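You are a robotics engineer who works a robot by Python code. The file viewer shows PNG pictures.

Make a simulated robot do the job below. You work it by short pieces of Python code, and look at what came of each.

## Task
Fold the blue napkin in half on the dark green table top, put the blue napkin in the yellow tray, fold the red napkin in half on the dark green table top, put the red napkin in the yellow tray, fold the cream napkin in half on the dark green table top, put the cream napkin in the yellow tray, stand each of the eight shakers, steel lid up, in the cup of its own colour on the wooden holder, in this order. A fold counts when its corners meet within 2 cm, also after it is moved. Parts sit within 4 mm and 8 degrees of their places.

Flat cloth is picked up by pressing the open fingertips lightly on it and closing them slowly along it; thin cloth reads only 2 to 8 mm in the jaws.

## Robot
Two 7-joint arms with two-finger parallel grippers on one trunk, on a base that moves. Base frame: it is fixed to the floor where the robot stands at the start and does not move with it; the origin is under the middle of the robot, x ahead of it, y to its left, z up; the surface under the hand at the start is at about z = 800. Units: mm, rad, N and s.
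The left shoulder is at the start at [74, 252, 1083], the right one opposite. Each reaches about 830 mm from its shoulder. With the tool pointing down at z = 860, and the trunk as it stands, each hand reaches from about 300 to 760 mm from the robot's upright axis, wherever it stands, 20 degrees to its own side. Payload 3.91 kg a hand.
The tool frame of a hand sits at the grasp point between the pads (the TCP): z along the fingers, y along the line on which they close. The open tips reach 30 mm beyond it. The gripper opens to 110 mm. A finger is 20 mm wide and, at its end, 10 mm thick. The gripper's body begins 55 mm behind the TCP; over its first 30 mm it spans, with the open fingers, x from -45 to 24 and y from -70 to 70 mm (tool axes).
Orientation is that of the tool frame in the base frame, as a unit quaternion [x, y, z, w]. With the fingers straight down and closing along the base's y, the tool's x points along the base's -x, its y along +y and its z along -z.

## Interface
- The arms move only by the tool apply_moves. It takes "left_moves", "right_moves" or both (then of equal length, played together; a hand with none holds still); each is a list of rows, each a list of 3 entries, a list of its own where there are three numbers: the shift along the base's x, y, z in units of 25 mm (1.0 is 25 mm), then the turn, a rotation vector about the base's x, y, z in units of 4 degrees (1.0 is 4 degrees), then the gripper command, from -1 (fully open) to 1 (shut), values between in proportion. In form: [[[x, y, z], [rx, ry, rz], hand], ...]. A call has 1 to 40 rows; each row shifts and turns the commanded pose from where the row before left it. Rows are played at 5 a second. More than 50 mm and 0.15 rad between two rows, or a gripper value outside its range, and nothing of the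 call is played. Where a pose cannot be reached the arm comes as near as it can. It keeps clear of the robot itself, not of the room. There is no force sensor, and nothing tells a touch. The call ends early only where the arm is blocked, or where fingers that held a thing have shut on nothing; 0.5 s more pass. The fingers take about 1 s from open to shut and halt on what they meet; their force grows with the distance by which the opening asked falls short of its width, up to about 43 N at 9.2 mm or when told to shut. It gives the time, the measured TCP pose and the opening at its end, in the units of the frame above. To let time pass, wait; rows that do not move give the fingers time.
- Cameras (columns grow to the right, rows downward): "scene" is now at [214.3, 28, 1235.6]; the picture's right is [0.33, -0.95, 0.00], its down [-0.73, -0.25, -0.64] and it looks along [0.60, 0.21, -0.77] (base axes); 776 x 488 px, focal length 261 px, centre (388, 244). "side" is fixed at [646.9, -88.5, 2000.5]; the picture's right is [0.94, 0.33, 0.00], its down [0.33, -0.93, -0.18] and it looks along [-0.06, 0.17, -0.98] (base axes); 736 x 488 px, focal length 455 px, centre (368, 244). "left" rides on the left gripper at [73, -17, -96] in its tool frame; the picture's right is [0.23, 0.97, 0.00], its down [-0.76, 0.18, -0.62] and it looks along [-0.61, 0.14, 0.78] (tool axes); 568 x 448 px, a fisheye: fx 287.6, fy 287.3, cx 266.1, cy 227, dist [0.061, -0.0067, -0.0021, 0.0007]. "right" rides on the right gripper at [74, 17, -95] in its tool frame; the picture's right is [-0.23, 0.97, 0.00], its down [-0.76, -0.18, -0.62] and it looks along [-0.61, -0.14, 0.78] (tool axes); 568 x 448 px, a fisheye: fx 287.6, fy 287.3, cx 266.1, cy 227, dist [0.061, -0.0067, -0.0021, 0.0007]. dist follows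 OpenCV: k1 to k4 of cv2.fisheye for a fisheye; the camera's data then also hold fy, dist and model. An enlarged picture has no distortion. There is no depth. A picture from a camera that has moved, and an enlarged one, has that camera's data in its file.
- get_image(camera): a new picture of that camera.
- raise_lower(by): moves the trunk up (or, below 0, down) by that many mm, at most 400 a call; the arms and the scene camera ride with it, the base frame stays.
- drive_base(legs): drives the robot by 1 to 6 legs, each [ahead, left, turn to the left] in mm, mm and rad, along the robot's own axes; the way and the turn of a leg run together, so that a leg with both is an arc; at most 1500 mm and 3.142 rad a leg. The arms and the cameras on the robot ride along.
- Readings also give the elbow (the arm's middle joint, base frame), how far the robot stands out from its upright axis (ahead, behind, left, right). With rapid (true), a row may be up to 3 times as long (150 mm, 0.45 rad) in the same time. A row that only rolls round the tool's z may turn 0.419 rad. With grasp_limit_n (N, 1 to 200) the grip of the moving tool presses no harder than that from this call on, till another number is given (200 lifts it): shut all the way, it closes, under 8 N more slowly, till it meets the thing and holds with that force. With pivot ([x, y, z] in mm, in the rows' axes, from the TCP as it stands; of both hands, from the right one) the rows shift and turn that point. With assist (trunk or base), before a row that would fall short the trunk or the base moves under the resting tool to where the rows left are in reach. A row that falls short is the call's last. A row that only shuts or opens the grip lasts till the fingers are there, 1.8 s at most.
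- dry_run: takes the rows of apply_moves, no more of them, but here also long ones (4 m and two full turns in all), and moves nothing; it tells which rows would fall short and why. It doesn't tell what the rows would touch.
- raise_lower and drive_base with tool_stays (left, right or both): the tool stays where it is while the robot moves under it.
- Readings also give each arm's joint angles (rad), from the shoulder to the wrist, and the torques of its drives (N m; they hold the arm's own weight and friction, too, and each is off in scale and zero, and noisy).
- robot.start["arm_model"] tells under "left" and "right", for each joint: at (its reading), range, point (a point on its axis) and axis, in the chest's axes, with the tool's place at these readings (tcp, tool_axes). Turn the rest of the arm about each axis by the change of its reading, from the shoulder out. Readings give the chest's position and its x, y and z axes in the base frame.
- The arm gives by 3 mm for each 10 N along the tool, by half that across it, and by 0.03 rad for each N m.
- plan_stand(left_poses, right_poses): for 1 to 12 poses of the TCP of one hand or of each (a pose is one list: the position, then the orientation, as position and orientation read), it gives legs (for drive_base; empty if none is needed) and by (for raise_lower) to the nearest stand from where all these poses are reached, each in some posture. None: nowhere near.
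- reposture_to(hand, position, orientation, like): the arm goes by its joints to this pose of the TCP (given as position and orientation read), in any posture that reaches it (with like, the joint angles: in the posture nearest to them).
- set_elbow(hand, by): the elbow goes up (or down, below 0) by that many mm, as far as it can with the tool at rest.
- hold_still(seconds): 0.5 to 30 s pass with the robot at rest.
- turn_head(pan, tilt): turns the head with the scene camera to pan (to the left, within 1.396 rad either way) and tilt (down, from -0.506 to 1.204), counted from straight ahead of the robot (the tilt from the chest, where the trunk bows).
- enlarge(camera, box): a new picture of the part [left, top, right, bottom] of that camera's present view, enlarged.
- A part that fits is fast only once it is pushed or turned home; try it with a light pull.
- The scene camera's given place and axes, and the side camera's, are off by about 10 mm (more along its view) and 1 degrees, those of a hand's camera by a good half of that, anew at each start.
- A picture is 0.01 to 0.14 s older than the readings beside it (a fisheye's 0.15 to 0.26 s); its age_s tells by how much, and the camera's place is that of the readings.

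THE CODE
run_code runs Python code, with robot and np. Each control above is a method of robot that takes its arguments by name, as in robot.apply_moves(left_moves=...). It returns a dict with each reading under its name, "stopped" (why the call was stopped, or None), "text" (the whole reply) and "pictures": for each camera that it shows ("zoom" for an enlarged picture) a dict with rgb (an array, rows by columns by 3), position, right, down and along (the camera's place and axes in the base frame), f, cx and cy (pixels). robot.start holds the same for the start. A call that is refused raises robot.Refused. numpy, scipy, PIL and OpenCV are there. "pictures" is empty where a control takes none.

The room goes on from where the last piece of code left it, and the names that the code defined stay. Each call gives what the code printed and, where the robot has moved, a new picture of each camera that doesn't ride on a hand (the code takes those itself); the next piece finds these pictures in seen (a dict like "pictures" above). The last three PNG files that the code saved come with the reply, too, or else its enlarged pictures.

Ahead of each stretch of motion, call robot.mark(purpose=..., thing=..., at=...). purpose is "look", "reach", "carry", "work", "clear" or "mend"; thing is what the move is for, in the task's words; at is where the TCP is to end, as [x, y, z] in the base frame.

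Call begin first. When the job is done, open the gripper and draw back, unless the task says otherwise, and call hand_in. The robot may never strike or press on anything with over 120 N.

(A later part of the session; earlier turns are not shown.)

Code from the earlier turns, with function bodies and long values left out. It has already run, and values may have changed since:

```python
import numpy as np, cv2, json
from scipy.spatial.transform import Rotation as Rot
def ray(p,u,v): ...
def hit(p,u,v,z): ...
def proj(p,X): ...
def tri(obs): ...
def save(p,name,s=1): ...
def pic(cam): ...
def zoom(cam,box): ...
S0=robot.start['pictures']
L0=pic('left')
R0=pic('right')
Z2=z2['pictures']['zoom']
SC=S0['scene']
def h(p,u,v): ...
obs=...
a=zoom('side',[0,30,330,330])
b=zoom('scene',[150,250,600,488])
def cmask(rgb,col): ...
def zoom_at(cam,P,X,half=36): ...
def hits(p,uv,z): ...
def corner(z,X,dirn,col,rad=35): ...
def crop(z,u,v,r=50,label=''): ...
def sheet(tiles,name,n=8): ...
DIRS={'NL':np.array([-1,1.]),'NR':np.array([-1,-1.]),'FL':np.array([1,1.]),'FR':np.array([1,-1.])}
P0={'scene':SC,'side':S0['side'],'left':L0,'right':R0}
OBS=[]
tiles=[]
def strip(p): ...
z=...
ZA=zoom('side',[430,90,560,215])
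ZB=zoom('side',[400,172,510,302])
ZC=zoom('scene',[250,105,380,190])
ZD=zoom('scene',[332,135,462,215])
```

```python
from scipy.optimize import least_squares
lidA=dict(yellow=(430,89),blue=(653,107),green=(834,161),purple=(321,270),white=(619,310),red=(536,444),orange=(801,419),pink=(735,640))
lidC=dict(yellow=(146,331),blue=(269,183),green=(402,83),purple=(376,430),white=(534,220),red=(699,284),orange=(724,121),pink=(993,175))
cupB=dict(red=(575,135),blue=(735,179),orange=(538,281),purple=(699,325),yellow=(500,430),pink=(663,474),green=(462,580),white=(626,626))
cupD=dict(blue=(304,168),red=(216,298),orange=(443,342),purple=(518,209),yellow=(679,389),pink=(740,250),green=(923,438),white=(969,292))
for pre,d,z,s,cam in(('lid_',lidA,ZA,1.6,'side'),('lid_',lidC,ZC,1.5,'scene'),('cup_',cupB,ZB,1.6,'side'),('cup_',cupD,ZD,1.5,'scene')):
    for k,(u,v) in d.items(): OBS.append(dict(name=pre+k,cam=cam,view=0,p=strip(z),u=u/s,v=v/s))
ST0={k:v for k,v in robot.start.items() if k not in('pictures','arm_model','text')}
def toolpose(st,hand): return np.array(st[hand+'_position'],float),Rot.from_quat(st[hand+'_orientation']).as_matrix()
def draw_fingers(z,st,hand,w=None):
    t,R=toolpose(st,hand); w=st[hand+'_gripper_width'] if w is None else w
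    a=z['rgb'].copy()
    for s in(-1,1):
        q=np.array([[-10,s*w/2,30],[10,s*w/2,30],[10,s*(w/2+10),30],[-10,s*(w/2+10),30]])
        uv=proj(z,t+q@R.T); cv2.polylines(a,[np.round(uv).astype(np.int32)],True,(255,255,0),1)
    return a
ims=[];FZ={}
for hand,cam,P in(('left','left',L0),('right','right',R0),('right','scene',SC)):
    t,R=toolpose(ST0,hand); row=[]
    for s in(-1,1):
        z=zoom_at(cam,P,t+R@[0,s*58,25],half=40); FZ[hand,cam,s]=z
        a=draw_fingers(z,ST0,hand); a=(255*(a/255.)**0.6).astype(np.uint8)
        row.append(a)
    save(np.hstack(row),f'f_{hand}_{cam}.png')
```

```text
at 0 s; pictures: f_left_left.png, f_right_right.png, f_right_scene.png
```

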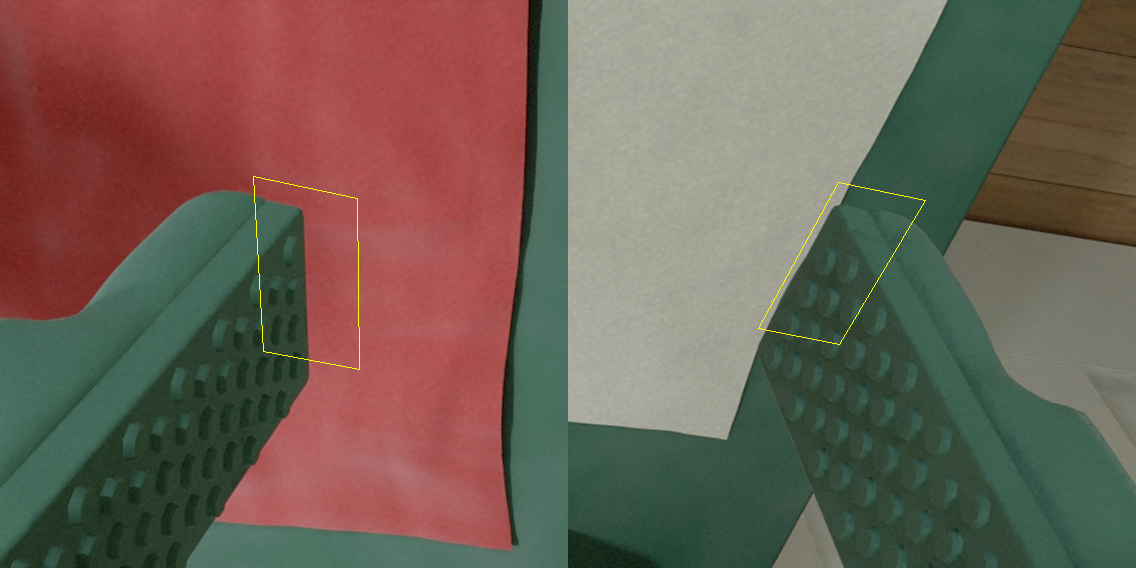

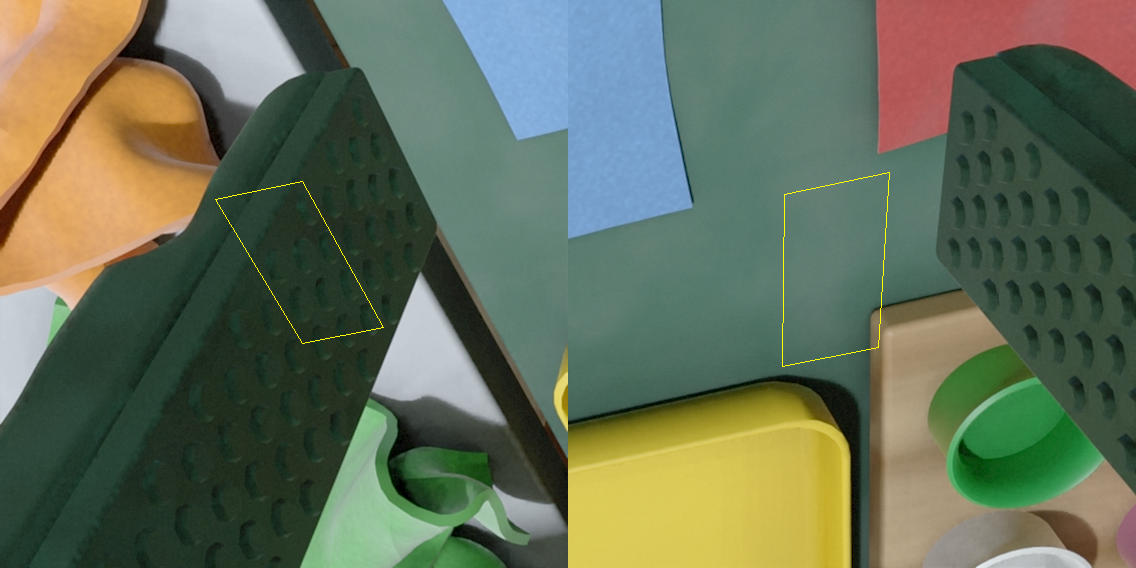

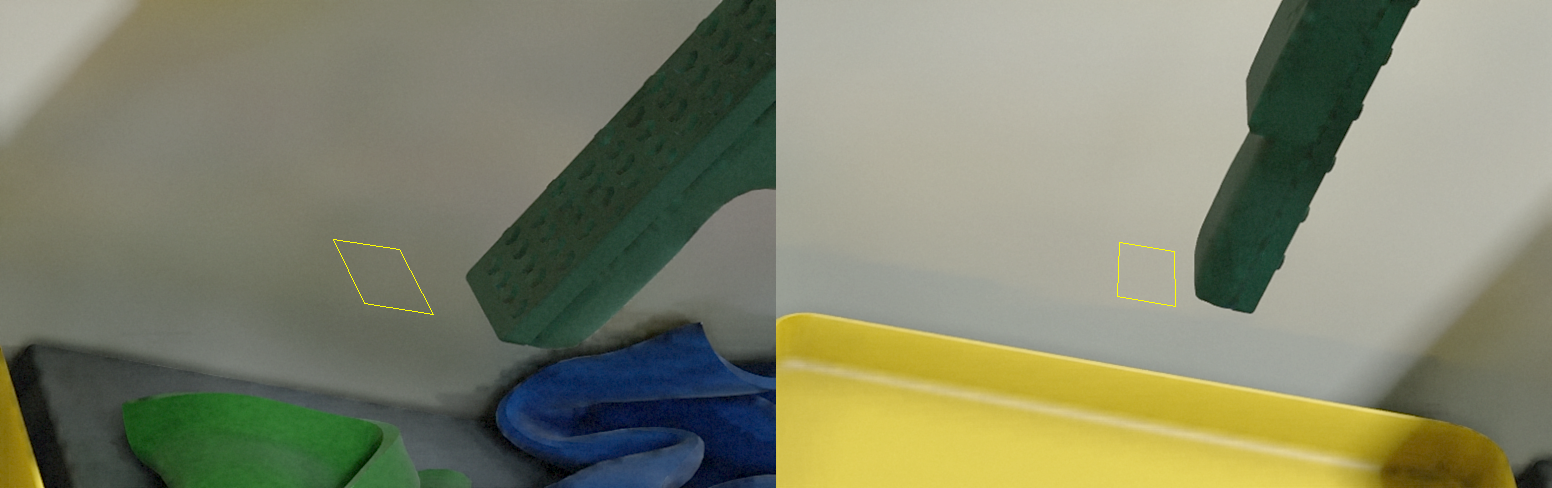

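```python
STS={0:ST0}
TIP=[]
def addtip(z,cam,view,hand,q,u,v): TIP.append(dict(p=strip(z),cam=cam,view=view,hand=hand,q=np.array(q,float),u=u,v=v))
addtip(FZ['left','left',-1],'left',0,'left',(10,-55,30),303,209);addtip(FZ['left','left',-1],'left',0,'left',(-10,-55,30),309,378)
addtip(FZ['left','left',1],'left',0,'left',(10,55,30),268,206);addtip(FZ['left','left',1],'left',0,'left',(-10,55,30),190,346)
addtip(FZ['right','right',-1],'right',0,'right',(10,-55,30),360,66);addtip(FZ['right','right',-1],'right',0,'right',(-10,-55,30),438,230)
addtip(FZ['right','right',1],'right',0,'right',(10,55,30),388,64);addtip(FZ['right','right',1],'right',0,'right',(-10,55,30),368,255)
addtip(FZ['right','scene',-1],'scene',0,'right',(-10,-55,30),466,277);addtip(FZ['right','scene',-1],'scene',0,'right',(10,-55,30),502,344)
addtip(FZ['right','scene',1],'scene',0,'right',(10,55,30),478,313)
CAMS=['scene','side','left','right']
def rv(v): return cv2.Rodrigues(np.asarray(v,float))[0]
def fixcam(p,cam,st,E,te=None):
    # E: mount error (3 mm, 3 rad) in the parent's axes; te: error of the told tool pose
    if cam in('left','right'): t,Rp=toolpose(st,cam)
    else: Rp=np.stack([p['right'],p['down'],p['along']],1)
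    dR=Rp@rv(E[3:])@Rp.T; pos=p['position']+Rp@E[:3]
    if te is not None:
        Q=rv(te[3:]); piv=t if cam in('left','right') else pos
        pos=piv+Q@(pos-piv)+te[:3]; dR=Q@dR
    q=dict(p); q['position']=pos
    for k in('right','down','along'): q[k]=dR@p[k]
    return q
def BA(verbose=True,zprior=None):
    global ERR,LM,TE,ZT
    names=sorted({o['name'] for o in OBS})
    tes=sorted({(o['view'],o['cam']) for o in OBS if o['cam']!='side'}|{(o['view'],o['hand']) for o in TIP}|{(o['view'],o['cam']) for o in TIP if o['cam']!='side'})
    ni={n:i for i,n in enumerate(names)}; ti={n:i for i,n in enumerate(tes)}
    X0=[]
    for n in names:
        oo=[(o['p'],o['u'],o['v']) for o in OBS if o['name']==n]
        X0.append(LM[n] if n in globals().get('LM',{}) else (tri(oo)[0] if len(oo)>1 else hit(*oo[0],802)))
    x0=np.r_[np.zeros(24),np.zeros(6*len(tes)),np.ravel(X0),[800,880,840]]
    sE=np.array([[10]*3+[.0175]*3,[10,10,15]+[.0175]*3,[6]*3+[.01]*3,[6]*3+[.01]*3])
    sT=np.array([[2.5]*3+[.005]*3 if k[1]!='scene' else [1.]*3+[.002]*3 for k in tes])
    def unpack(x): return x[:24].reshape(4,6)*sE,x[24:24+6*len(tes)].reshape(-1,6)*sT,x[24+6*len(tes):-3].reshape(-1,3),x[-3:]
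    def res(x,det=False):
        E,T,X,Z=unpack(x); r=[]
        def one(o,Xw,s):
            te=T[ti[o['view'],o['cam']]] if o['cam']!='side' else None
            q=fixcam(o['p'],o['cam'],STS[o['view']],E[CAMS.index(o['cam'])],te)
            d=np.linalg.norm(Xw-q['position'])
            return (proj(q,Xw)[0]-[o['u'],o['v']])*d/q['f']/s
        for o in OBS: r.append(one(o,X[ni[o['name']]],o.get('s',.6)))
        for o in TIP:
            t,R=toolpose(STS[o['view']],o['hand']); te=T[ti[o['view'],o['hand']]]
            r.append(one(o,t+te[:3]+rv(te[3:])@R@o['q'],.6))
        if det: return r
        for n in names:
            z=X[ni[n]][2]
            r.append([(z-Z[1])/.4 if n[:3]=='lid' else (z-Z[2])/.4 if n[:3]=='cup' else (z-Z[0]-2)/1.5 if len(n)==3 else 0])
        r.append([(Z[0]-(zprior[0] if zprior else 800))/(zprior[1] if zprior else 15)])
        r.append(x[:24+6*len(tes)])
        return np.concatenate(r)
    s=least_squares(res,x0,loss='linear',max_nfev=15)
    E,T,X,Z=unpack(s.x); ERR=dict(zip(CAMS,E)); LM=dict(zip(names,X)); TE=dict(zip(tes,T)); ZT=Z
    r=res(s.x,True); n=np.array([np.linalg.norm(a)*.6 for a in r])
    cov=np.linalg.pinv(s.jac.T@s.jac)
    if verbose:
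        print('rms',np.sqrt((n**2).mean()),'worst',[((OBS+TIP)[i].get('name','tip'),(OBS+TIP)[i]['cam'],(OBS+TIP)[i]['view'],round(n[i],1)) for i in np.argsort(-n)[:5]])
        for c in CAMS: print(c,ERR[c][:3],np.degrees(ERR[c][3:]))
        print('z table,lid,cup',Z,'sd',np.sqrt(cov[-3,-3]))
    return s
s=BA()
for k,v in LM.items(): print(k,v)
for k,v in TE.items(): print(k,v[:3],np.degrees(v[3:]))
```

```text
rms 0.3176103893087281 worst [('tip', 'scene', 0, np.float64(0.9)), ('tip', 'left', 0, np.float64(0.8)), ('tip', 'left', 0, np.float64(0.7)), ('tip', 'left', 0, np.float64(0.7)), ('rFR', 'side', 0, np.float64(0.7))]
scene [-0.3 -3.2 17.7] [ 0.6 -0.1 -1.7]
side [-5.2  4.1 15.5] [ 0.2 -0.   0.6]
left [-2.8  3.   5.8] [ 0.1  0.6 -0. ]
right [-11.  -11.9   4.4] [ 0.8 -0.6 -0.4]
z table,lid,cup [802.9 872.8 841.9] sd 2.9940847188108957
bFL [662.9   3.3 805.4]
bFR [ 672.5 -243.   803.9]
bNL [413.   -3.6 803.3]
bNR [ 423.  -250.5  804.7]
cFL [629.4 606.8 804.4]
cFR [638.5 359.7 803.5]
cNL [379.7 599.9 804.8]
cNR [389.6 352.5 803.7]
cup_blue [809.9 305.9 841.9]
cup_green [750.1 100.7 841.8]
cup_orange [742.6 234.9 841.9]
cup_pink [817.3 171.5 841.9]
cup_purple [813.4 238.7 841.9]
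cup_red [738.7 302.2 841.9]
cup_white [821.1 104.5 841.9]
cup_yellow [746.4 167.5 841.9]
lid_blue [797.7 563.9 872.8]
lid_green [875.9 565.1 872.7]
lid_orange [892.8 450.  872.7]
lid_pink [892.1 350.2 872.7]
lid_purple [686.6 449.2 872.7]
lid_red [792.6 404.6 872.8]
lid_white [808.8 472.2 872.8]
lid_yellow [706.5 541.9 872.8]
rFL [646.2 304.9 805.3]
rFR [655.9  58.2 807.3]
rNL [396.9 298.2 807.2]
rNR [406.6  50.9 805.3]
(0, 'left') [-0.7 -0.6 -1.4] [-0.   0.2 -0. ]
(0, 'right') [0.2 0.6 2.5] [ 0.1 -0.1 -0.1]
(0, 'scene') [ 0.1  0.  -0.1] [-0. -0.  0.]
at 0 s; pictures: none, as the robot has not moved
```

```python
def cor(p,cam,st=None): return fixcam(p,cam,st,ERR[cam])
z2c=cor(Z2,'side'); scc=cor(SC,'scene'); zac=cor(ZA,'side')
for k,(u,v) in {'trayNL':(402,133),'trayFL':(582,176),'trayFR':(515,471),'trayNR':(328,419)}.items(): print(k,hit(z2c,u,v,830))
print('table far',hit(zac,957/1.6,66/1.6,803),hit(zac,802/1.6,779/1.6,803),hit(z2c,545,470,803))
print('table near',hit(scc,243/2,513/2,803),hit(scc,656,425,803),'leg',hit(scc,468,432,0),hit(scc,277,365,0))
print('tray rim tri',tri([(z2c,408,138),(scc,918/2,392/2)]))
def Rdown(yaw=0,lean=0,roll=0):
    # yaw 0: tool x along -x; lean>0: fingers point toward +x
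    return Rot.from_euler('x',roll,degrees=True).as_matrix()@Rot.from_euler('y',-lean,degrees=True).as_matrix()@Rot.from_euler('z',yaw,degrees=True).as_matrix()@np.diag([-1.,1,-1])
def gw(w): return float(np.clip(1-2*w/110,-1,1))
def row(p0,R0,p1,R1,w): return [list(map(float,(np.array(p1)-p0)/25)),list(map(float,Rot.from_matrix(R1@R0.T).as_rotvec()/np.radians(4))),gw(w)]
ST=dict(ST0)
def dry(L=None,Rr=None,shift=(0,0,0),st=None,show=True):
    st=st or ST; kw={}
    for hand,W in(('left',L),('right',Rr)):
        if W is None: continue
        p,R=toolpose(st,hand); rows=[]
        for q,Q in W:
            q=np.array(q,float)-shift; rows.append(row(p,R,q,Q,40)); p,R=q,Q
        kw[hand+'_moves']=rows
    r=robot.dry_run(**kw)
    if show: print(r['text'])
    return r
def seq(y,yaw): return [((540,y,900),Rdown(yaw)),((540,y,832),Rdown(yaw)),((630,y,980),Rdown(yaw,10)),((510,y,836),Rdown(yaw,20)),((510,y,832),Rdown(yaw)),((600,y,1010),Rdown(yaw,10)),((870,y+15,1000),Rdown(yaw,25)),((770,y+15,842),Rdown(yaw,20))]
r=dry(seq(-20,-90),seq(-226,90),shift=(190,-10,0)); print(r.keys())
```

```text
trayNL [731.1  45.9 830. ]
trayFL [929.5  64.3 830. ]
trayFR [ 946.8 -248.4  830. ]
trayNR [ 748.4 -262.2  830. ]
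table far [930.7 667.9 803. ] [951.1 327.6 803. ] [ 983.6 -240.9  803. ]
table near [340.4 630.7 803. ] [ 393.1 -298.6  803. ] leg [ 428.3 -240.7    0. ] [375.3 584.4   0. ]
tray rim tri (array([738.8,  40.4, 829.8]), [2.4, 2.4])
left hand would fall short: row 1, 2, 3, 4, 5, 6, 7, 8 (row 1: joint 2 at its end (1 is at the shoulder); short by 127.0 mm and 0.454 rad; another posture of the arm reaches the last pose; with assist the robot looks for a place from which the rows are in reach)
right hand would fall short: row 1, 2, 3, 4, 5, 6, 7, 8 (row 1: joint 7 at its end (1 is at the shoulder); short by 51.0 mm and 0.262 rad; another posture of the arm reaches the last pose; with assist the robot looks for a place from which the rows are in reach)
dict_keys(['stopped', 'text', 'left hand would fall short', 'right hand would fall short', 'pictures'])
at 0 s; pictures: scene, side
```

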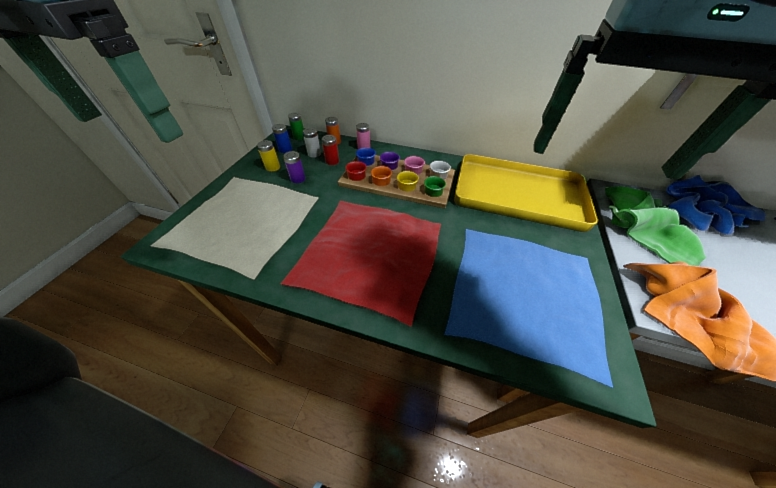

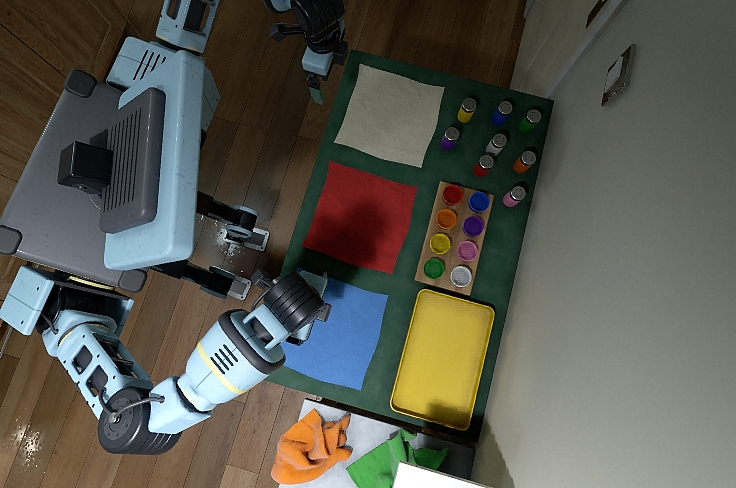

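```python
AM=robot.start['arm_model']
def chest(st):
    return np.array(st['chest position'],float),np.array(st['chest axes'],float).T
def fk(hand,q,st=None,jac=False):
    m=AM[hand]; R=np.eye(3); t=np.zeros(3); pts=[];axs=[]
    for i in range(7):
        a=np.array(m['axis'][i],float); a/=np.linalg.norm(a); p=np.array(m['point'][i],float)
        pts.append(R@p+t); axs.append(R@a)
        Q=rv(a*(q[i]-m['at'][i])); t=R@(p-Q@p)+t; R=R@Q
    tcp=R@np.array(m['tcp'],float)+t; Rt=R@np.array(m['tool_axes'],float).T
    c,C=chest(st or ST)
    tcp=c+C@tcp; Rt=C@Rt; pts=c+np.array(pts)@C.T; axs=np.array(axs)@C.T
    if jac:
        J=np.vstack([np.cross(axs,tcp-pts).T,axs.T*200]); return tcp,Rt,pts,J
    return tcp,Rt,pts
for hnd in('left','right'):
    t,R,p=fk(hnd,ST[hnd+'_joint angles']); print(t,ST[hnd+'_position'],p[3],ST[hnd+'_elbow']); print(np.round(R,2).tolist())
def ik(hand,p,R,q0,st=None,it=60,center=0.0):
    lim=np.array(AM[hand]['range']); q=np.array(q0,float); mid=lim.mean(1); hw=(lim[:,1]-lim[:,0])/2
    for i in range(it):
        t,Rt,pts,J=fk(hand,q,st,True)
        e=np.r_[p-t,200*cv2.Rodrigues(R@Rt.T)[0].ravel()]
        if np.linalg.norm(e)<.3 and (center==0 or i>25): break
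        Jp=J.T@np.linalg.inv(J@J.T+100*np.eye(6)); dq=Jp@e
        if center: 
            g=-((q-mid)/hw)**5*center; dq+=g-Jp@(J@g)
        n=np.abs(dq).max(); dq*=min(1,.4/max(n,1e-9)); q=np.clip(q+dq,lim[:,0]+.02,lim[:,1]-.02)
    return q,np.linalg.norm(e),pts
def shifted(st,d):
    s=dict(st); s['chest position']=list(np.array(st['chest position'])+d); return s
rng=np.random.default_rng(0)
def sols(hand,p,R,st,n=25):
    lim=np.array(AM[hand]['range']); out=[]
    for i in range(n):
        q,e,pts=ik(hand,np.array(p,float),R,rng.uniform(lim[:,0],lim[:,1]),st,it=80,center=.15)
        if e<2 and not any(np.abs(q-o[0]).max()<.4 for o in out): out.append((q,pts[3],np.minimum(q-lim[:,0],lim[:,1]-q).min()))
    return out
sb=shifted(ST,(190,-10,0))
for hand,y in(('left',-20),('right',-226)):
    for yaw in(-90,90):
        for q,el,mg in sols(hand,(540,y,832),Rdown(yaw),sb): print(hand,yaw,np.round(q,2).tolist(),el,round(mg,2))
```

```text
[ 390.6  385.5 1118.6] [390.5, 385.2, 1118.2] [ 124.9  534.8 1253.8] [125.1, 534.0, 1254.0]
[[-1.0, -0.0, 0.0], [-0.0, 1.0, -0.01], [-0.0, -0.01, -1.0]]
[ 523.7  -90.7 1106.5] [523.5, -90.5, 1106.6] [ 354.1 -341.3 1241.4] [354.0, -341.1, 1240.9]
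[[-1.0, -0.0, -0.01], [-0.0, 1.0, -0.0], [0.01, -0.0, -1.0]]
left -90 [2.02, 0.21, -1.69, 2.04, -1.71, 1.49, -2.87] [ 593.9  282.5 1050.6] 0.13
left 90 [1.96, 0.22, -1.63, 2.04, -1.74, 1.55, 0.26] [ 591.4  284.2 1032.8] 0.46
right -90 [2.4, 0.91, -2.14, 2.41, -1.7, 1.22, -0.09] [ 483.4 -508.9 1132. ] 0.1
right -90 [1.83, 1.0, -1.51, 2.41, 1.35, -1.57, 2.98] [ 462.7 -524.8 1028.6] 0.02
right -90 [1.57, 0.96, -1.22, 2.41, -1.84, 1.72, -0.2] [ 451.9 -519.3  982.9] 0.1
right -90 [-0.54, 2.34, 0.77, 2.41, -1.66, 1.04, -0.07] [ 491.2 -486.7 1180. ] 0.1
right 90 [1.73, 0.99, -1.39, 2.41, -1.81, 1.63, 2.97] [ 458.8 -523.6 1011.4] 0.03
right 90 [2.09, 0.98, -1.79, 2.41, 1.39, -1.42, -0.13] [ 472.3 -522.8 1072.8] 0.1
right 90 [-0.6, 2.3, 0.84, 2.41, 1.47, -1.09, -0.08] [ 489.1 -494.5 1165.4] 0.1
right 90 [1.3, 0.87, -0.91, 2.41, -1.92, 1.91, 2.88] [ 437.5 -501.9  928.5] 0.09
right 90 [1.62, 0.97, -1.26, 2.41, 1.31, -1.7, -0.19] [ 453.9 -520.7  990.7] 0.1
at 0 s; pictures: none, as the robot has not moved
```

```python
def seq(y,yt,yaw=-90,x=543): return [((x,y,900),Rdown(yaw)),((x,y,832),Rdown(yaw)),((x+120,y,975),Rdown(yaw,20)),((x-5,y,836),Rdown(yaw,20)),((x,y,832),Rdown(yaw)),((660,y,1010),Rdown(yaw,15)),((880,yt,990),Rdown(yaw,25)),((770,yt,842),Rdown(yaw,20))]
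def follow(hand,W,q,st):
    lim=np.array(AM[hand]['range'])
    for p,R in W:
        q,e,pts=ik(hand,np.array(p,float),R,q,st,it=60,center=.1)
        print('  ',p,np.round(q,2).tolist(),round(e,1),pts[3],round(np.minimum(q-lim[:,0],lim[:,1]-q).min(),2))
sb=shifted(ST,(175,-20,0))
qL=[2.0,0.21,-1.69,2.04,1.43,-1.49,0.27]; qR=[2.0,0.9,-1.7,2.4,-1.7,1.4,-0.1]
print('L blue');follow('left',seq(-22,0),qL,sb)
print('R blue');follow('right',seq(-226,-204),qR,sb)
print('L red');follow('left',seq(280,0,x=527),qL,sb)
print('R red');follow('right',seq(76,-204,x=527),qR,sb)
r=dry(None,seq(-226,-204),shift=(175,-20,0))
r=dry(None,seq(76,-204,x=527),shift=(175,-20,0))
q0=np.array(ST['left_joint angles']); q1,e,_=ik('left',np.array([538,-22,910.]),Rdown(-90),qL,sb,center=.1)
for s in np.linspace(0,1,7):
    t,R,p=fk('left',q0+(q1-q0)*s,sb); print(t,np.round(R[:,2],2).tolist(),p[3])
```

```text
L blue
   (543, -22, 900) [2.18, 0.25, -1.62, 2.03, 1.62, -1.51, 0.21] 0.0 [ 578.1  284.2 1105.7] 0.48
   (543, -22, 832) [2.07, 0.24, -1.72, 2.01, 1.46, -1.44, 0.21] 0.0 [ 578.7  281.6 1063.8] 0.5
   (663, -22, 975) [2.33, 0.25, -1.6, 1.83, 1.44, -1.55, 0.01] 0.0 [ 570.7  285.4 1155.1] 0.46
   (538, -22, 836) [2.14, 0.16, -1.83, 2.2, 1.14, -1.52, 0.51] 0.0 [ 581.9  257.9 1085.2] 0.32
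   (543, -22, 832) [2.07, 0.24, -1.73, 2.01, 1.47, -1.44, 0.22] 0.0 [ 578.8  281.4 1065.5] 0.5
   (660, -22, 1010) [2.39, 0.24, -1.55, 1.75, 1.59, -1.59, -0.06] 0.0 [ 566.3  282.7 1173.8] 0.41
   (880, 0, 990) [2.23, 0.03, -1.52, 0.9, 1.3, -1.4, -0.69] 0.0 [ 579.8  213.3 1124.7] 0.43
   (770, 0, 842) [2.0, 0.23, -1.61, 1.47, 1.14, -1.39, -0.29] 0.0 [ 577.4  279.8 1046.2] 0.62
R blue
   (543, -226, 900) [2.16, 0.95, -1.6, 2.37, -1.54, 1.56, -0.15] 0.0 [ 466.6 -525.  1093.3] 0.15
   (543, -226, 832) [2.0, 0.94, -1.67, 2.35, -1.75, 1.48, -0.15] 0.0 [ 467.1 -523.3 1055.2] 0.17
   (663, -226, 975) [2.26, 0.88, -1.52, 2.15, -1.73, 1.56, -0.31] 0.0 [ 480.7 -509.6 1120.2] 0.37
   (538, -226, 836) [1.92, 0.99, -1.69, 2.49, -2.2, 1.53, 0.05] 32.0 [ 452.  -533.8 1041.2] 0.02
   (543, -226, 832) [1.97, 0.94, -1.64, 2.35, -1.76, 1.5, -0.16] 0.0 [ 466.1 -523.6 1050.4] 0.17
   (660, -226, 1010) [2.34, 0.85, -1.49, 2.06, -1.56, 1.63, -0.36] 0.0 [ 484.  -502.3 1140.1] 0.38
   (880, -204, 990) [2.24, 0.46, -1.54, 1.21, -1.79, 1.37, -0.8] 0.0 [ 557.9 -392.  1123.5] 0.63
   (770, -204, 842) [2.03, 0.67, -1.64, 1.71, -1.97, 1.29, -0.46] 0.0 [ 527.7 -454.  1057.2] 0.71
L red
   (527, 280, 900) [2.1, 1.3, -1.53, 2.42, 1.59, -1.59, -0.44] 0.0 [ 367.9  544.3 1082.8] 0.09
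   (527, 280, 832) [1.88, 1.28, -1.55, 2.4, 1.38, -1.48, -0.45] 0.0 [ 368.7  542.8 1055.3] 0.11
   (647, 280, 975) [2.13, 1.17, -1.35, 2.2, 1.42, -1.58, -0.55] 0.0 [ 406.6  526.5 1092.7] 0.31
   (522, 280, 836) [1.63, 1.43, -1.4, 2.49, 0.94, -1.36, -0.31] 56.4 [ 319.6  557.2 1052.1] 0.02
   (527, 280, 832) [1.73, 1.28, -1.39, 2.4, 1.36, -1.53, -0.46] 0.0 [ 365.7  542.4 1041.7] 0.11
   (660, 280, 1010) [2.19, 1.08, -1.3, 2.06, 1.54, -1.7, -0.61] 0.0 [ 428.8  512.8 1104.4] 0.31
   (880, 0, 990) [2.19, 0.03, -1.43, 0.9, 1.21, -1.45, -0.71] 0.0 [ 580.9  212.2 1113.5] 0.43
   (770, 0, 842) [1.97, 0.23, -1.56, 1.47, 1.1, -1.42, -0.3] 0.0 [ 576.   280.  1035.4] 0.58
R red
   (527, 76, 900) [2.21, -0.04, -1.64, 1.8, -1.49, 1.48, 0.27] 0.0 [ 578.3 -227.3 1115.2] 0.36
   (527, 76, 832) [2.1, -0.06, -1.75, 1.78, -1.62, 1.4, 0.27] 0.0 [ 579.3 -223.5 1075.1] 0.34
   (647, 76, 975) [2.39, -0.03, -1.64, 1.61, -1.65, 1.51, 0.08] 0.0 [ 568.6 -231.9 1171.1] 0.37
   (522, 76, 836) [2.19, -0.14, -1.83, 1.94, -1.9, 1.47, 0.57] 0.0 [ 573.7 -196.2 1101.5] 0.26
   (527, 76, 832) [2.1, -0.06, -1.74, 1.78, -1.62, 1.4, 0.27] 0.0 [ 579.3 -223.7 1074.4] 0.35
   (660, 76, 1010) [2.42, -0.04, -1.59, 1.48, -1.52, 1.55, -0.06] 0.0 [ 564.2 -229.  1184.7] 0.36
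   (880, -204, 990) [2.27, 0.46, -1.61, 1.21, -1.75, 1.34, -0.79] 0.0 [ 556.7 -392.  1132.4] 0.67
   (770, -204, 842) [2.05, 0.66, -1.67, 1.71, -1.95, 1.28, -0.45] 0.0 [ 528.4 -453.6 1062.6] 0.73
right hand would fall short: row 4 (row 4: joint 4 at its end (1 is at the shoulder); short by 36.0 mm and 0.0 rad; another posture of the arm reaches the last pose; with assist the robot looks for a place from which the rows are in reach)
every row is in reach
[ 565.6  365.5 1118.6] [0.0, -0.01, -1.0] [ 299.9  514.8 1253.8]
[ 556.3  414.2 1055.2] [0.04, -0.23, -0.97] [ 266.6  556.8 1159.9]
[574.6 379.7 982.7] [0.02, -0.45, -0.9] [ 292.4  562.7 1061.4]
[603.5 276.6 941.5] [-0.07, -0.56, -0.83] [367.8 531.7 995.1]
[607.4 145.2 935.4] [-0.18, -0.51, -0.84] [463.4 468.5 984.6]
[574.9  33.7 933.6] [-0.19, -0.31, -0.93] [ 542.7  382.2 1030.6]
[538. -22. 910.] [0.0, -0.0, -1.0] [ 577.6  283.8 1112.7]
at 0 s; pictures: scene, side
```

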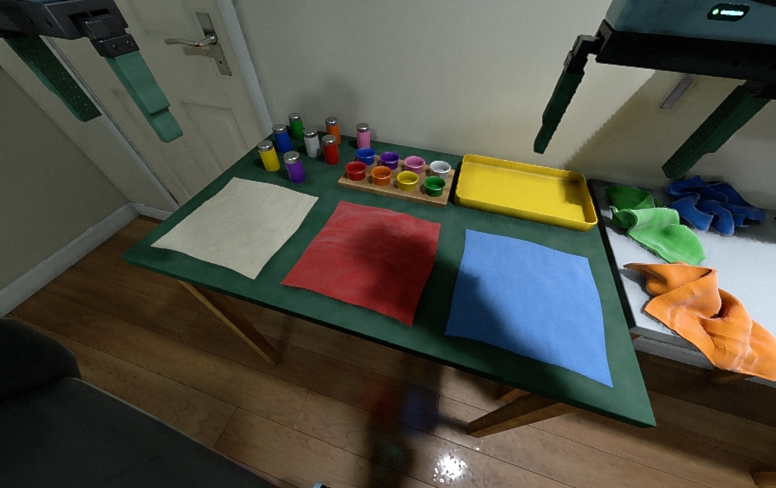

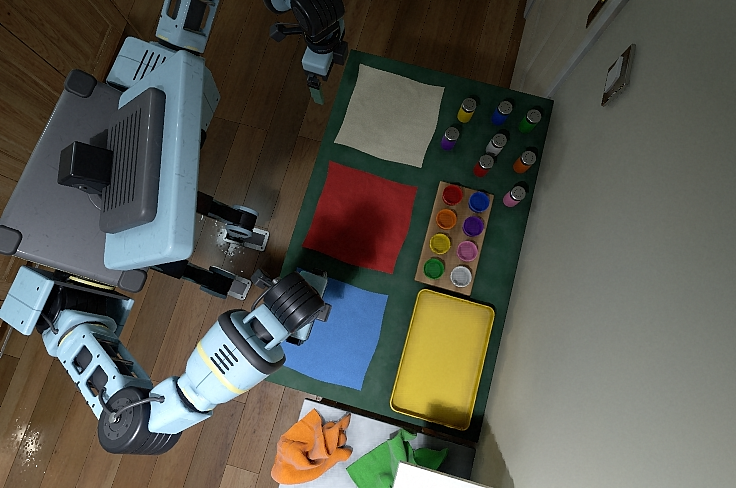

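```python
def margin(hand,W,q,st):
    lim=np.array(AM[hand]['range']); worst=0; j4=[]
    for p,R in W:
        q,e,pts=ik(hand,np.array(p,float),R,q,st,it=40,center=0); worst=max(worst,e); j4.append(q[3])
    return round(worst),round(min(j4),2),round(max(j4),2)
for bx,by in((110,-60),(120,-60),(130,-60),(130,-20),(130,20),(110,20)):
    sb=shifted(ST,(bx,by,0))
    print(bx,by,'blue',margin('left',seq(-22,0),qL,sb),margin('right',seq(-226,-204),qR,sb),'red',margin('left',seq(280,0,x=550),qL,sb),margin('right',seq(76,-204,x=550),qR,sb))
# napkin outline on the table, corrected cameras
def outline(z,col,zz,C,rad=200):
    m=cv2.morphologyEx(cmask(z['rgb'],col).astype(np.uint8),cv2.MORPH_OPEN,np.ones((3,3),np.uint8))
    n,lab,stt,_=cv2.connectedComponentsWithStats(m); u,v=proj(z,[C[0],C[1],zz])[0]
    l=lab[int(v),int(u)] or 1+np.argmax(stt[1:,4])
    c=max(cv2.findContours((lab==l).astype(np.uint8),cv2.RETR_EXTERNAL,cv2.CHAIN_APPROX_NONE)[0],key=len)[:,0]+.5
    return hits(z,c,zz)
zb=cor(zoom('scene',[430,215,640,395]),'scene'); ob=outline(zb,'b',804,(543,-123))
for y in(-25,-125,-225):
    s=ob[np.abs(ob[:,1]-y)<1.5]; print(y,s[:,0].min(),s[:,0].max())
s=ob[np.abs(ob[:,0]-543)<1.5]; print(s[:,1].min(),s[:,1].max())
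```

```text
110 -60 blue (573, np.float64(0.05), np.float64(2.12)) (0, np.float64(0.58), np.float64(2.33)) red (8, np.float64(0.31), np.float64(2.3)) (0, np.float64(0.58), np.float64(1.58))
120 -60 blue (0, np.float64(0.36), np.float64(2.15)) (0, np.float64(0.72), np.float64(2.36)) red (0, np.float64(0.36), np.float64(2.34)) (0, np.float64(0.72), np.float64(1.61))
130 -60 blue (0, np.float64(0.57), np.float64(2.18)) (0, np.float64(0.82), np.float64(2.39)) red (0, np.float64(0.57), np.float64(2.37)) (0, np.float64(0.82), np.float64(1.64))
130 -20 blue (629, np.float64(0.05), np.float64(2.08)) (0, np.float64(0.88), np.float64(2.43)) red (631, np.float64(0.05), np.float64(2.4)) (0, np.float64(0.88), np.float64(1.78))
130 20 blue (625, np.float64(0.05), np.float64(1.97)) (0, np.float64(0.91), np.float64(2.44)) red (23, np.float64(0.45), np.float64(2.41)) (0, np.float64(0.91), np.float64(1.91))
110 20 blue (648, np.float64(0.05), np.float64(1.91)) (0, np.float64(0.7), np.float64(2.37)) red (36, np.float64(0.45), np.float64(2.35)) (0, np.float64(0.7), np.float64(1.85))
-25 415.78750305374047 666.8641797975315
-125 422.3504549874806 677.0111067236214
-225 423.7339512713748 672.7343282881548
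-254.07764726742403 -1.3721912918304326
at 0 s; pictures: 063_zoom.png
```

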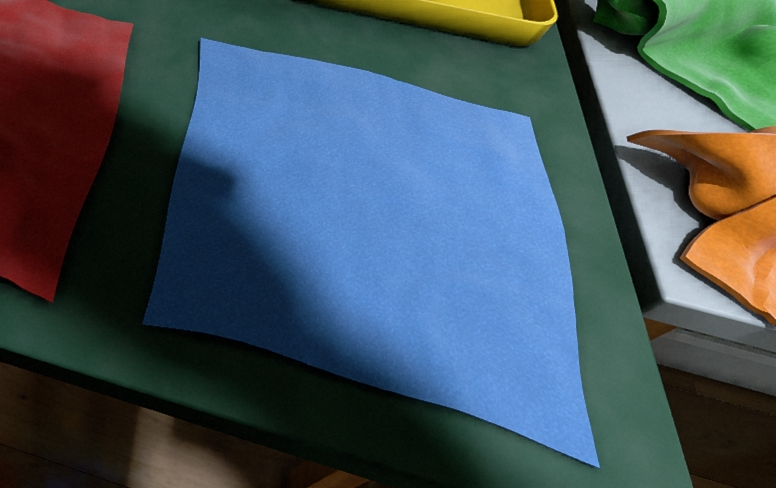

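```python
from scipy.spatial.transform import Slerp
from scipy.interpolate import PchipInterpolator
CMD={}; GW={'left':110.,'right':110.}
def upd(r,sync=()):
    global ST
    ST={k:v for k,v in r.items() if k not in('pictures','text')}
    for hnd in sync: CMD[hnd]=toolpose(ST,hnd)
    if r['stopped']: print('STOPPED',r['stopped'])
    return r
def rep(hands=('left','right')):
    for hnd in hands:
        p,R=toolpose(ST,hnd); c,C=CMD[hnd]
        print(hnd,p,'d',p-c,'dR',np.round(Rot.from_matrix(R@C.T).as_rotvec(degrees=True),2).tolist(),'w',ST[hnd+'_gripper_width'],'q',np.round(ST[hnd+'_joint angles'],2).tolist(),'tq',np.round(ST[hnd+'_joint torques'],1).tolist())
def plan(ways,step=35,rstep=.13,ease=True,nmin=1):
    # ways: hand -> list of (pos,R,width); one smooth path through them, hands in step
    K=len(next(iter(ways.values()))); full={}
    for hnd,W in ways.items(): full[hnd]=[(CMD[hnd][0],CMD[hnd][1],GW[hnd])]+[(np.array(p,float),R,w) for p,R,w in W]
    d=np.array([max(max(np.linalg.norm(F[i+1][0]-F[i][0])/step,Rot.from_matrix(F[i+1][1]@F[i][1].T).magnitude()/rstep,1e-3) for F in full.values()) for i in range(K)])
    T=np.r_[0,np.cumsum(d)]
    n=max(nmin,int(np.ceil(T[-1]*(1.2 if ease and T[-1]>2 else 1))))
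    while True:
        s=np.arange(1,n+1)/n
        if ease and n>2: s=.65*s+.35*(1-np.cos(np.pi*s))/2
        s=np.clip(s*T[-1],0,T[-1]); out={}; ok=True
        for hnd,F in full.items():
            P=PchipInterpolator(T,np.array([f[0] for f in F]))(s); Rs=Slerp(T,Rot.from_matrix(np.array([f[1] for f in F])))(s).as_matrix(); Wd=np.interp(s,T,[f[2] for f in F])
            p,R=F[0][:2]; rows=[]
            for a,b,w in zip(P,Rs,Wd):
                r=row(p,R,a,b,w); rows.append(r); p,R=a,b
                if np.linalg.norm(r[0])*25>49 or np.linalg.norm(r[1])*4>8.4: ok=False
            out[hnd+'_moves']=rows
        if ok: return out,full
        n+=1
def go(L=None,R=None,step=35,rstep=.13,ease=True,nmin=1,check=True,**kw):
    ways={k:v for k,v in(('left',L),('right',R)) if v is not None}
    rows,full=plan(ways,step,rstep,ease,nmin)
    if check:
        d=robot.dry_run(**rows)
        if 'every row is in reach' not in d['text'] or 'fall short' in d['text']: raise RuntimeError(d['text'])
    r=upd(robot.apply_moves(**rows,**kw))
    for hnd,F in full.items(): CMD[hnd]=(F[-1][0],F[-1][1]); GW[hnd]=F[-1][2]
    if r['stopped']:
        for hnd in full: CMD[hnd]=toolpose(ST,hnd)
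        raise RuntimeError(r['text'])
    return r
def drive_to(x,y,h=0.0):
    bx,by,bh=ST['robot x, y, heading']; d=np.array([x-bx,y-by]); a=bh+(h-bh)/2
    dh=h-bh if abs(h-bh)>.01 else 0.
    r=upd(robot.drive_base(legs=[[float(d[0]*np.cos(a)+d[1]*np.sin(a)),float(-d[0]*np.sin(a)+d[1]*np.cos(a)),float(dh)]]),('left','right'))
    print('base',ST['robot x, y, heading'],ST['chest position']); return r
def quat(R): return [float(a) for a in Rot.from_matrix(R).as_quat()]
robot.mark(purpose='reach',thing='blue napkin',at=[547,-230,885])
drive_to(145,-45)
go(R=[((547,-230,885),Rdown(-88),42)],step=40)
rep()
```

```text
base [150.8, -43.1, 0.004] [206.6, -45.8, 1093.0]
left [ 540.4  339.7 1118.1] d [-0.4  0.1  0.3] dR [0.0, 0.0, 0.0] w 109.9 q [0.39, 2.08, 0.54, 1.94, 2.18, -1.69, 0.59] tq [9.8, 13.6, 5.7, -3.6, 0.2, 0.0, 0.1]
right [ 546.5 -229.2  885.3] d [-0.5  0.8  0.3] dR [0.08, -0.08, 0.11] w 42.0 q [2.58, 0.75, -2.13, 2.25, -1.44, 1.19, -0.22] tq [14.4, -0.8, 6.0, -1.4, 0.2, 0.1, -0.1]
at 5 s; pictures: scene, side
```

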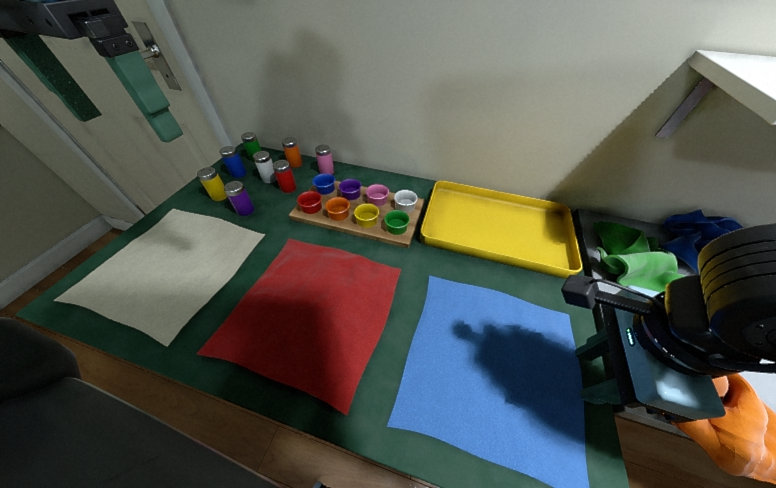

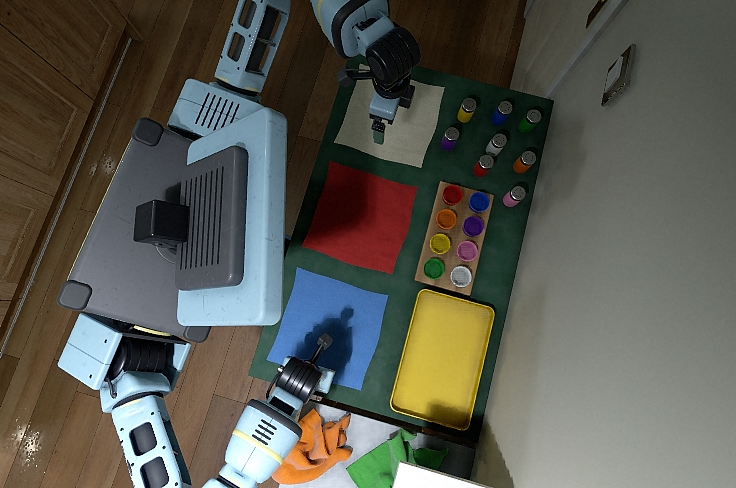

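```python
def newview():
    v=max(STS)+1; STS[v]=dict(ST); return v
def see_corners(v,cams,names,rad=12):
    tiles=[]
    for cam in cams:
        P=cor(pic(cam),cam,ST)
        for k in names:
            X=LM[k]
            if (X-P['position'])@P['along']<20: continue
            z=zoom_at(cam,P,X)
            if z is None: continue
            zc=cor(z,cam,ST); c=corner(zc,X,DIRS[k[1:3]],k[0],rad=rad)
            if c is None: continue
            e=np.linalg.norm(hit(zc,*c,X[2])-X)
            if e<rad*.75: OBS.append(dict(name=k,cam=cam,view=v,p=strip(z),u=c[0],v=c[1]))
            tiles.append(crop(z,*c,label=f'{k} {cam} {e:.1f}'))
    return tiles
v=newview()
names=[k for k in LM if len(k)==3]
t=see_corners(v,['scene','left','right'],names); sheet(t,'sheet.png')
print('shelf',tri([(cor(seen['scene'],'scene'),698,50),(cor(seen['side'],'side'),399,462)]))
save(pic('right'),'R.png',1.5)
```

```text
shelf (array([ 779. , -242.7, 1158.7]), [46.2, 46.2])
at 5 s; pictures: sheet.png, R.png
```

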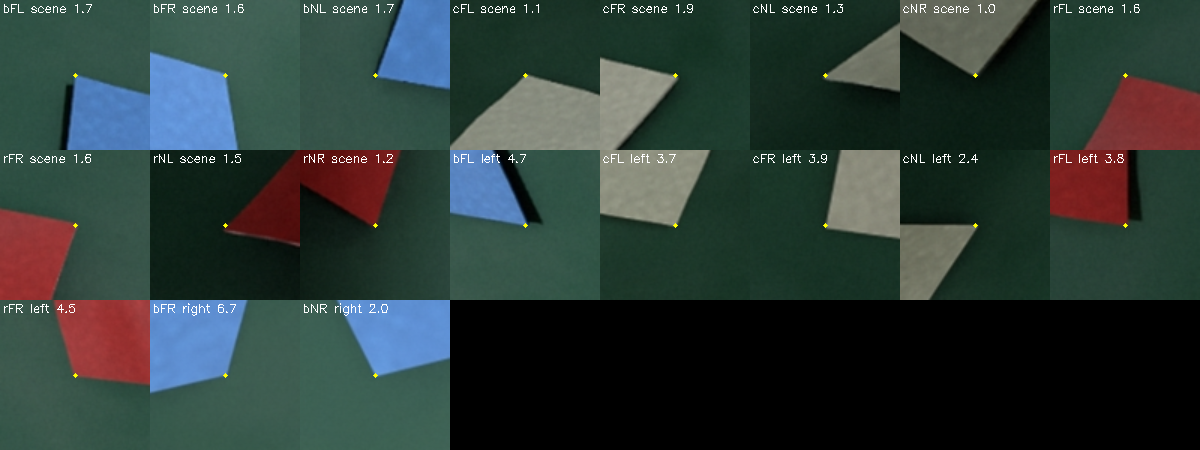

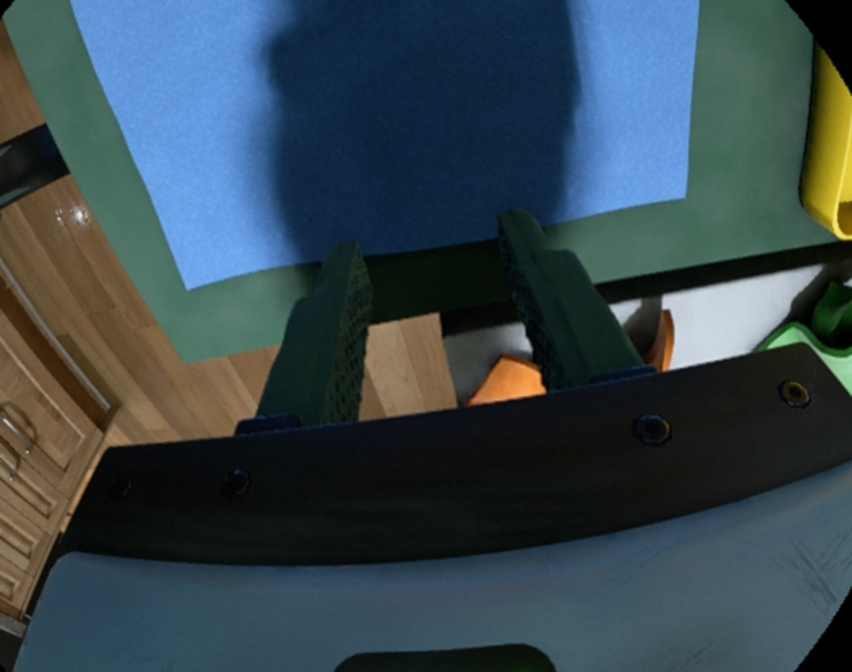

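```python
sc=cor(seen['scene'],'scene'); o,d=ray(sc,698,50); X=o+d*(992-o[0])/d[0]; print('shelf at wall',X,'front',hit(cor(seen['side'],'side'),399,462,X[2]))
q1,e,pts=ik('left',np.array([539,-24,890.]),Rdown(-88),qL,ST,center=.1); print(np.round(q1,2).tolist(),e,pts[3])
robot.mark(purpose='reach',thing='blue napkin',at=[539,-24,890])
r=upd(robot.reposture_to(hand='left',position=[539,-24,890],orientation=quat(Rdown(-88)),like=[float(a) for a in q1]))
CMD['left']=(np.array([539,-24,890.]),Rdown(-88)); rep()
v=newview(); t=see_corners(v,['left'],names); sheet(t,'sheet.png')
save(pic('left'),'L.png',1.5)
s=BA()
for k in LM:
    if k[0]=='b': print(k,LM[k])
for k,e in TE.items(): print(k,e[:3],np.degrees(e[3:]))
```

```text
shelf at wall [ 992.  -288.1 1117.4] front [ 768.5 -296.3 1117.4]
[2.16, 0.32, -1.63, 2.02, 1.6, -1.51, 0.16] 0.012109458298947388 [ 548.1  284.  1097.2]
left [539.6 -24.3 890.1] d [ 0.6 -0.3  0.1] dR [-0.16, -0.0, -0.06] w 109.9 q [2.12, 0.32, -1.59, 2.02, 1.57, -1.55, 0.16] tq [17.7, 1.0, 6.9, 0.0, 0.3, -0.0, 0.0]
right [ 546.4 -229.6  885.1] d [-0.6  0.4  0.1] dR [-0.08, -0.08, 0.27] w 42.0 q [2.57, 0.75, -2.13, 2.25, -1.45, 1.19, -0.22] tq [14.5, -1.5, 6.0, -1.3, 0.1, 0.0, -0.1]
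rms 0.3299573040003106 worst [('tip', 'scene', 0, np.float64(1.1)), ('tip', 'left', 0, np.float64(0.8)), ('rNL', 'scene', 1, np.float64(0.7)), ('tip', 'left', 0, np.float64(0.7)), ('rFR', 'side', 0, np.float64(0.7))]
scene [ 0.4 -1.6 17.2] [ 0.6 -0.1 -1.6]
side [-5.3  5.8 11.9] [ 0.2 -0.   0.7]
left [-2.9  3.2  5.7] [ 0.1  0.7 -0. ]
right [-10.7 -11.9   4.3] [ 0.8 -0.6 -0.3]
z table,lid,cup [800.9 871.1 840. ] sd 1.7724022564558441
bFL [663.6   1.1 803.4]
bFR [ 672.7 -246.4  801.7]
bNL [412.8  -5.4 801.4]
bNR [ 422.1 -253.3  802.6]
(0, 'left') [-0.7 -0.7 -1.6] [ 0.   0.1 -0.1]
(0, 'right') [-0.5 -1.5  1.9] [ 0.1 -0.1 -0.2]
(0, 'scene') [ 0.3 -0.   0.2] [-0. -0.  0.]
(1, 'left') [-1.1 -0.2 -1.9] [ 0.   0.1 -0.1]
(1, 'right') [2.3 1.3 3.1] [ 0.  -0.1 -0.1]
(1, 'scene') [-0.2  0.1 -0.3] [ 0. -0.  0.]
(2, 'left') [-0.5  1.3 -0.4] [-0.   0.1  0.2]
at 10 s; pictures: scene, side, sheet.png, L.png
```

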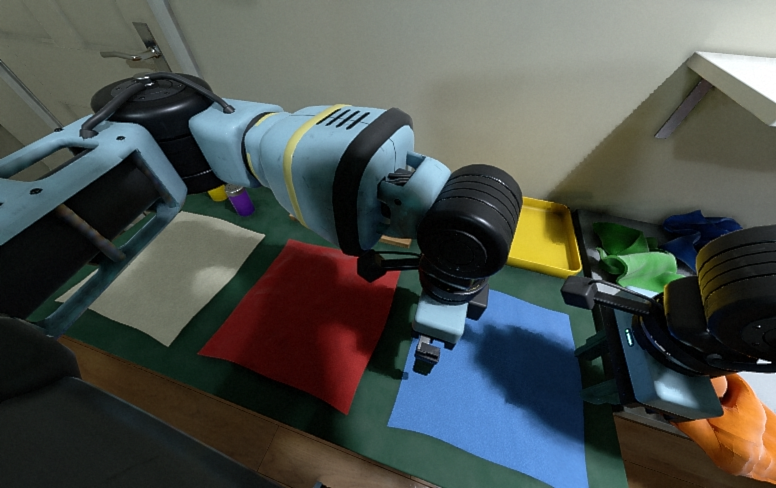

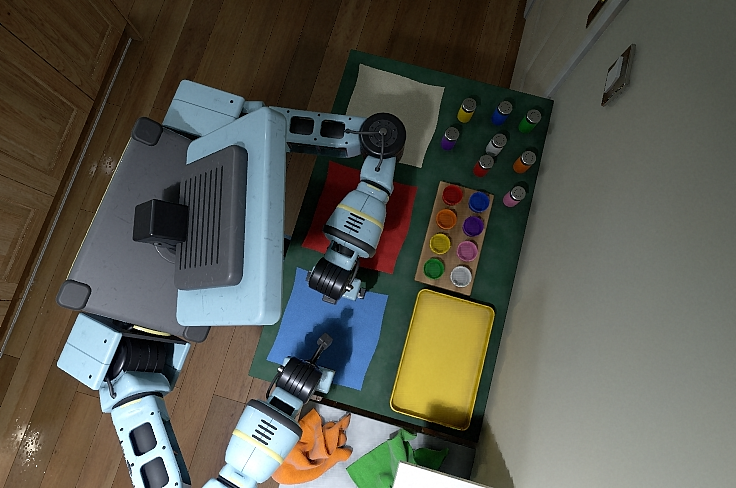

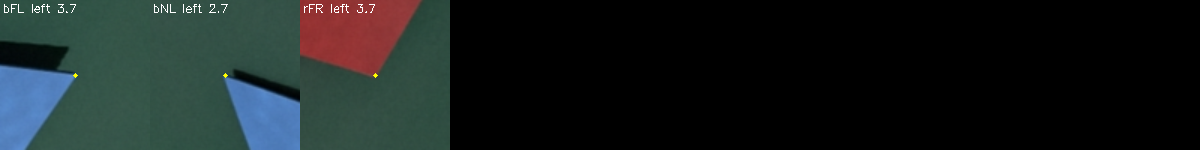

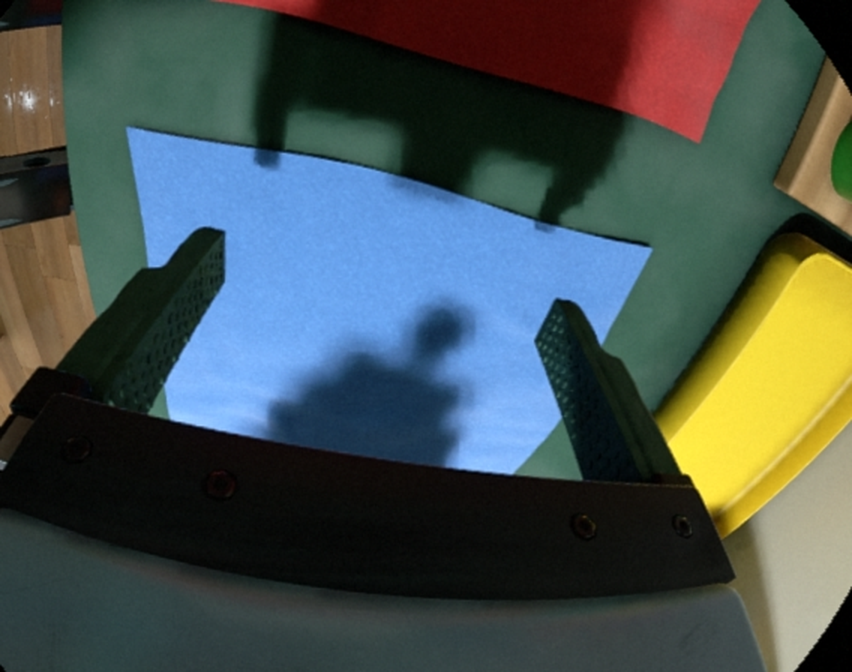

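```python
Rb=Rdown(-88); pl=np.array([539.,-27,836]); pr=np.array([545.,-235,834])
robot.mark(purpose='reach',thing='blue napkin',at=[539,-27,831])
go(L=[(pl+[0,0,10],Rb,42),(pl,Rb,42)],R=[(pr+[0,0,10],Rb,42),(pr,Rb,42)],step=14); rep()
for i in range(2):
    pl=pl-[0,0,2.5]; pr=pr-[0,0,2.5]
    go(L=[(pl,Rb,42)],R=[(pr,Rb,42)]); rep()
def hands(name='H.png',box=[130,60,430,300],s=1):
    a=zoom('left',box)['rgb']; b=zoom('right',box)['rgb']
    save((255*(np.hstack([a,b])/255.)**.7).astype(np.uint8),name,s)
hands()
```

```text
left [539.2 -27.4 835.8] d [ 0.2 -0.4 -0.2] dR [0.0, 0.0, -0.06] w 41.8 q [2.05, 0.31, -1.68, 2.0, 1.46, -1.48, 0.16] tq [17.3, 1.2, 6.9, 0.9, 0.2, 0.0, 0.0]
right [ 545.1 -234.6  833.9] d [ 0.1  0.4 -0.1] dR [0.0, -0.16, 0.27] w 42.0 q [2.48, 0.73, -2.2, 2.24, -1.59, 1.11, -0.18] tq [14.2, -1.0, 5.7, -0.5, 0.1, 0.0, -0.1]
left [539.4 -26.9 833.4] d [ 0.4  0.1 -0.1] dR [-0.0, 0.16, -0.06] w 41.8 q [2.04, 0.31, -1.68, 2.0, 1.46, -1.48, 0.16] tq [17.1, 0.2, 6.8, 0.8, 0.2, 0.1, 0.1]
right [ 545.  -234.4  831.9] d [0.  0.6 0.4] dR [0.0, -0.16, 0.27] w 42.0 q [2.48, 0.73, -2.2, 2.24, -1.59, 1.11, -0.18] tq [14.0, -1.6, 5.6, -0.6, 0.1, 0.0, -0.0]
left [539.4 -27.  833. ] d [0.4 0.  2. ] dR [-0.0, 0.16, -0.06] w 41.8 q [2.04, 0.31, -1.68, 2.0, 1.46, -1.48, 0.16] tq [15.7, 0.1, 5.6, 0.2, 0.1, 0.2, 0.0]
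right [ 544.7 -234.6  829.4] d [-0.3  0.4  0.4] dR [0.0, -0.16, 0.27] w 42.0 q [2.47, 0.73, -2.21, 2.24, -1.6, 1.1, -0.18] tq [13.1, -1.5, 5.4, -0.7, 0.0, -0.0, -0.0]
at 13 s; pictures: scene, side, H.png
```

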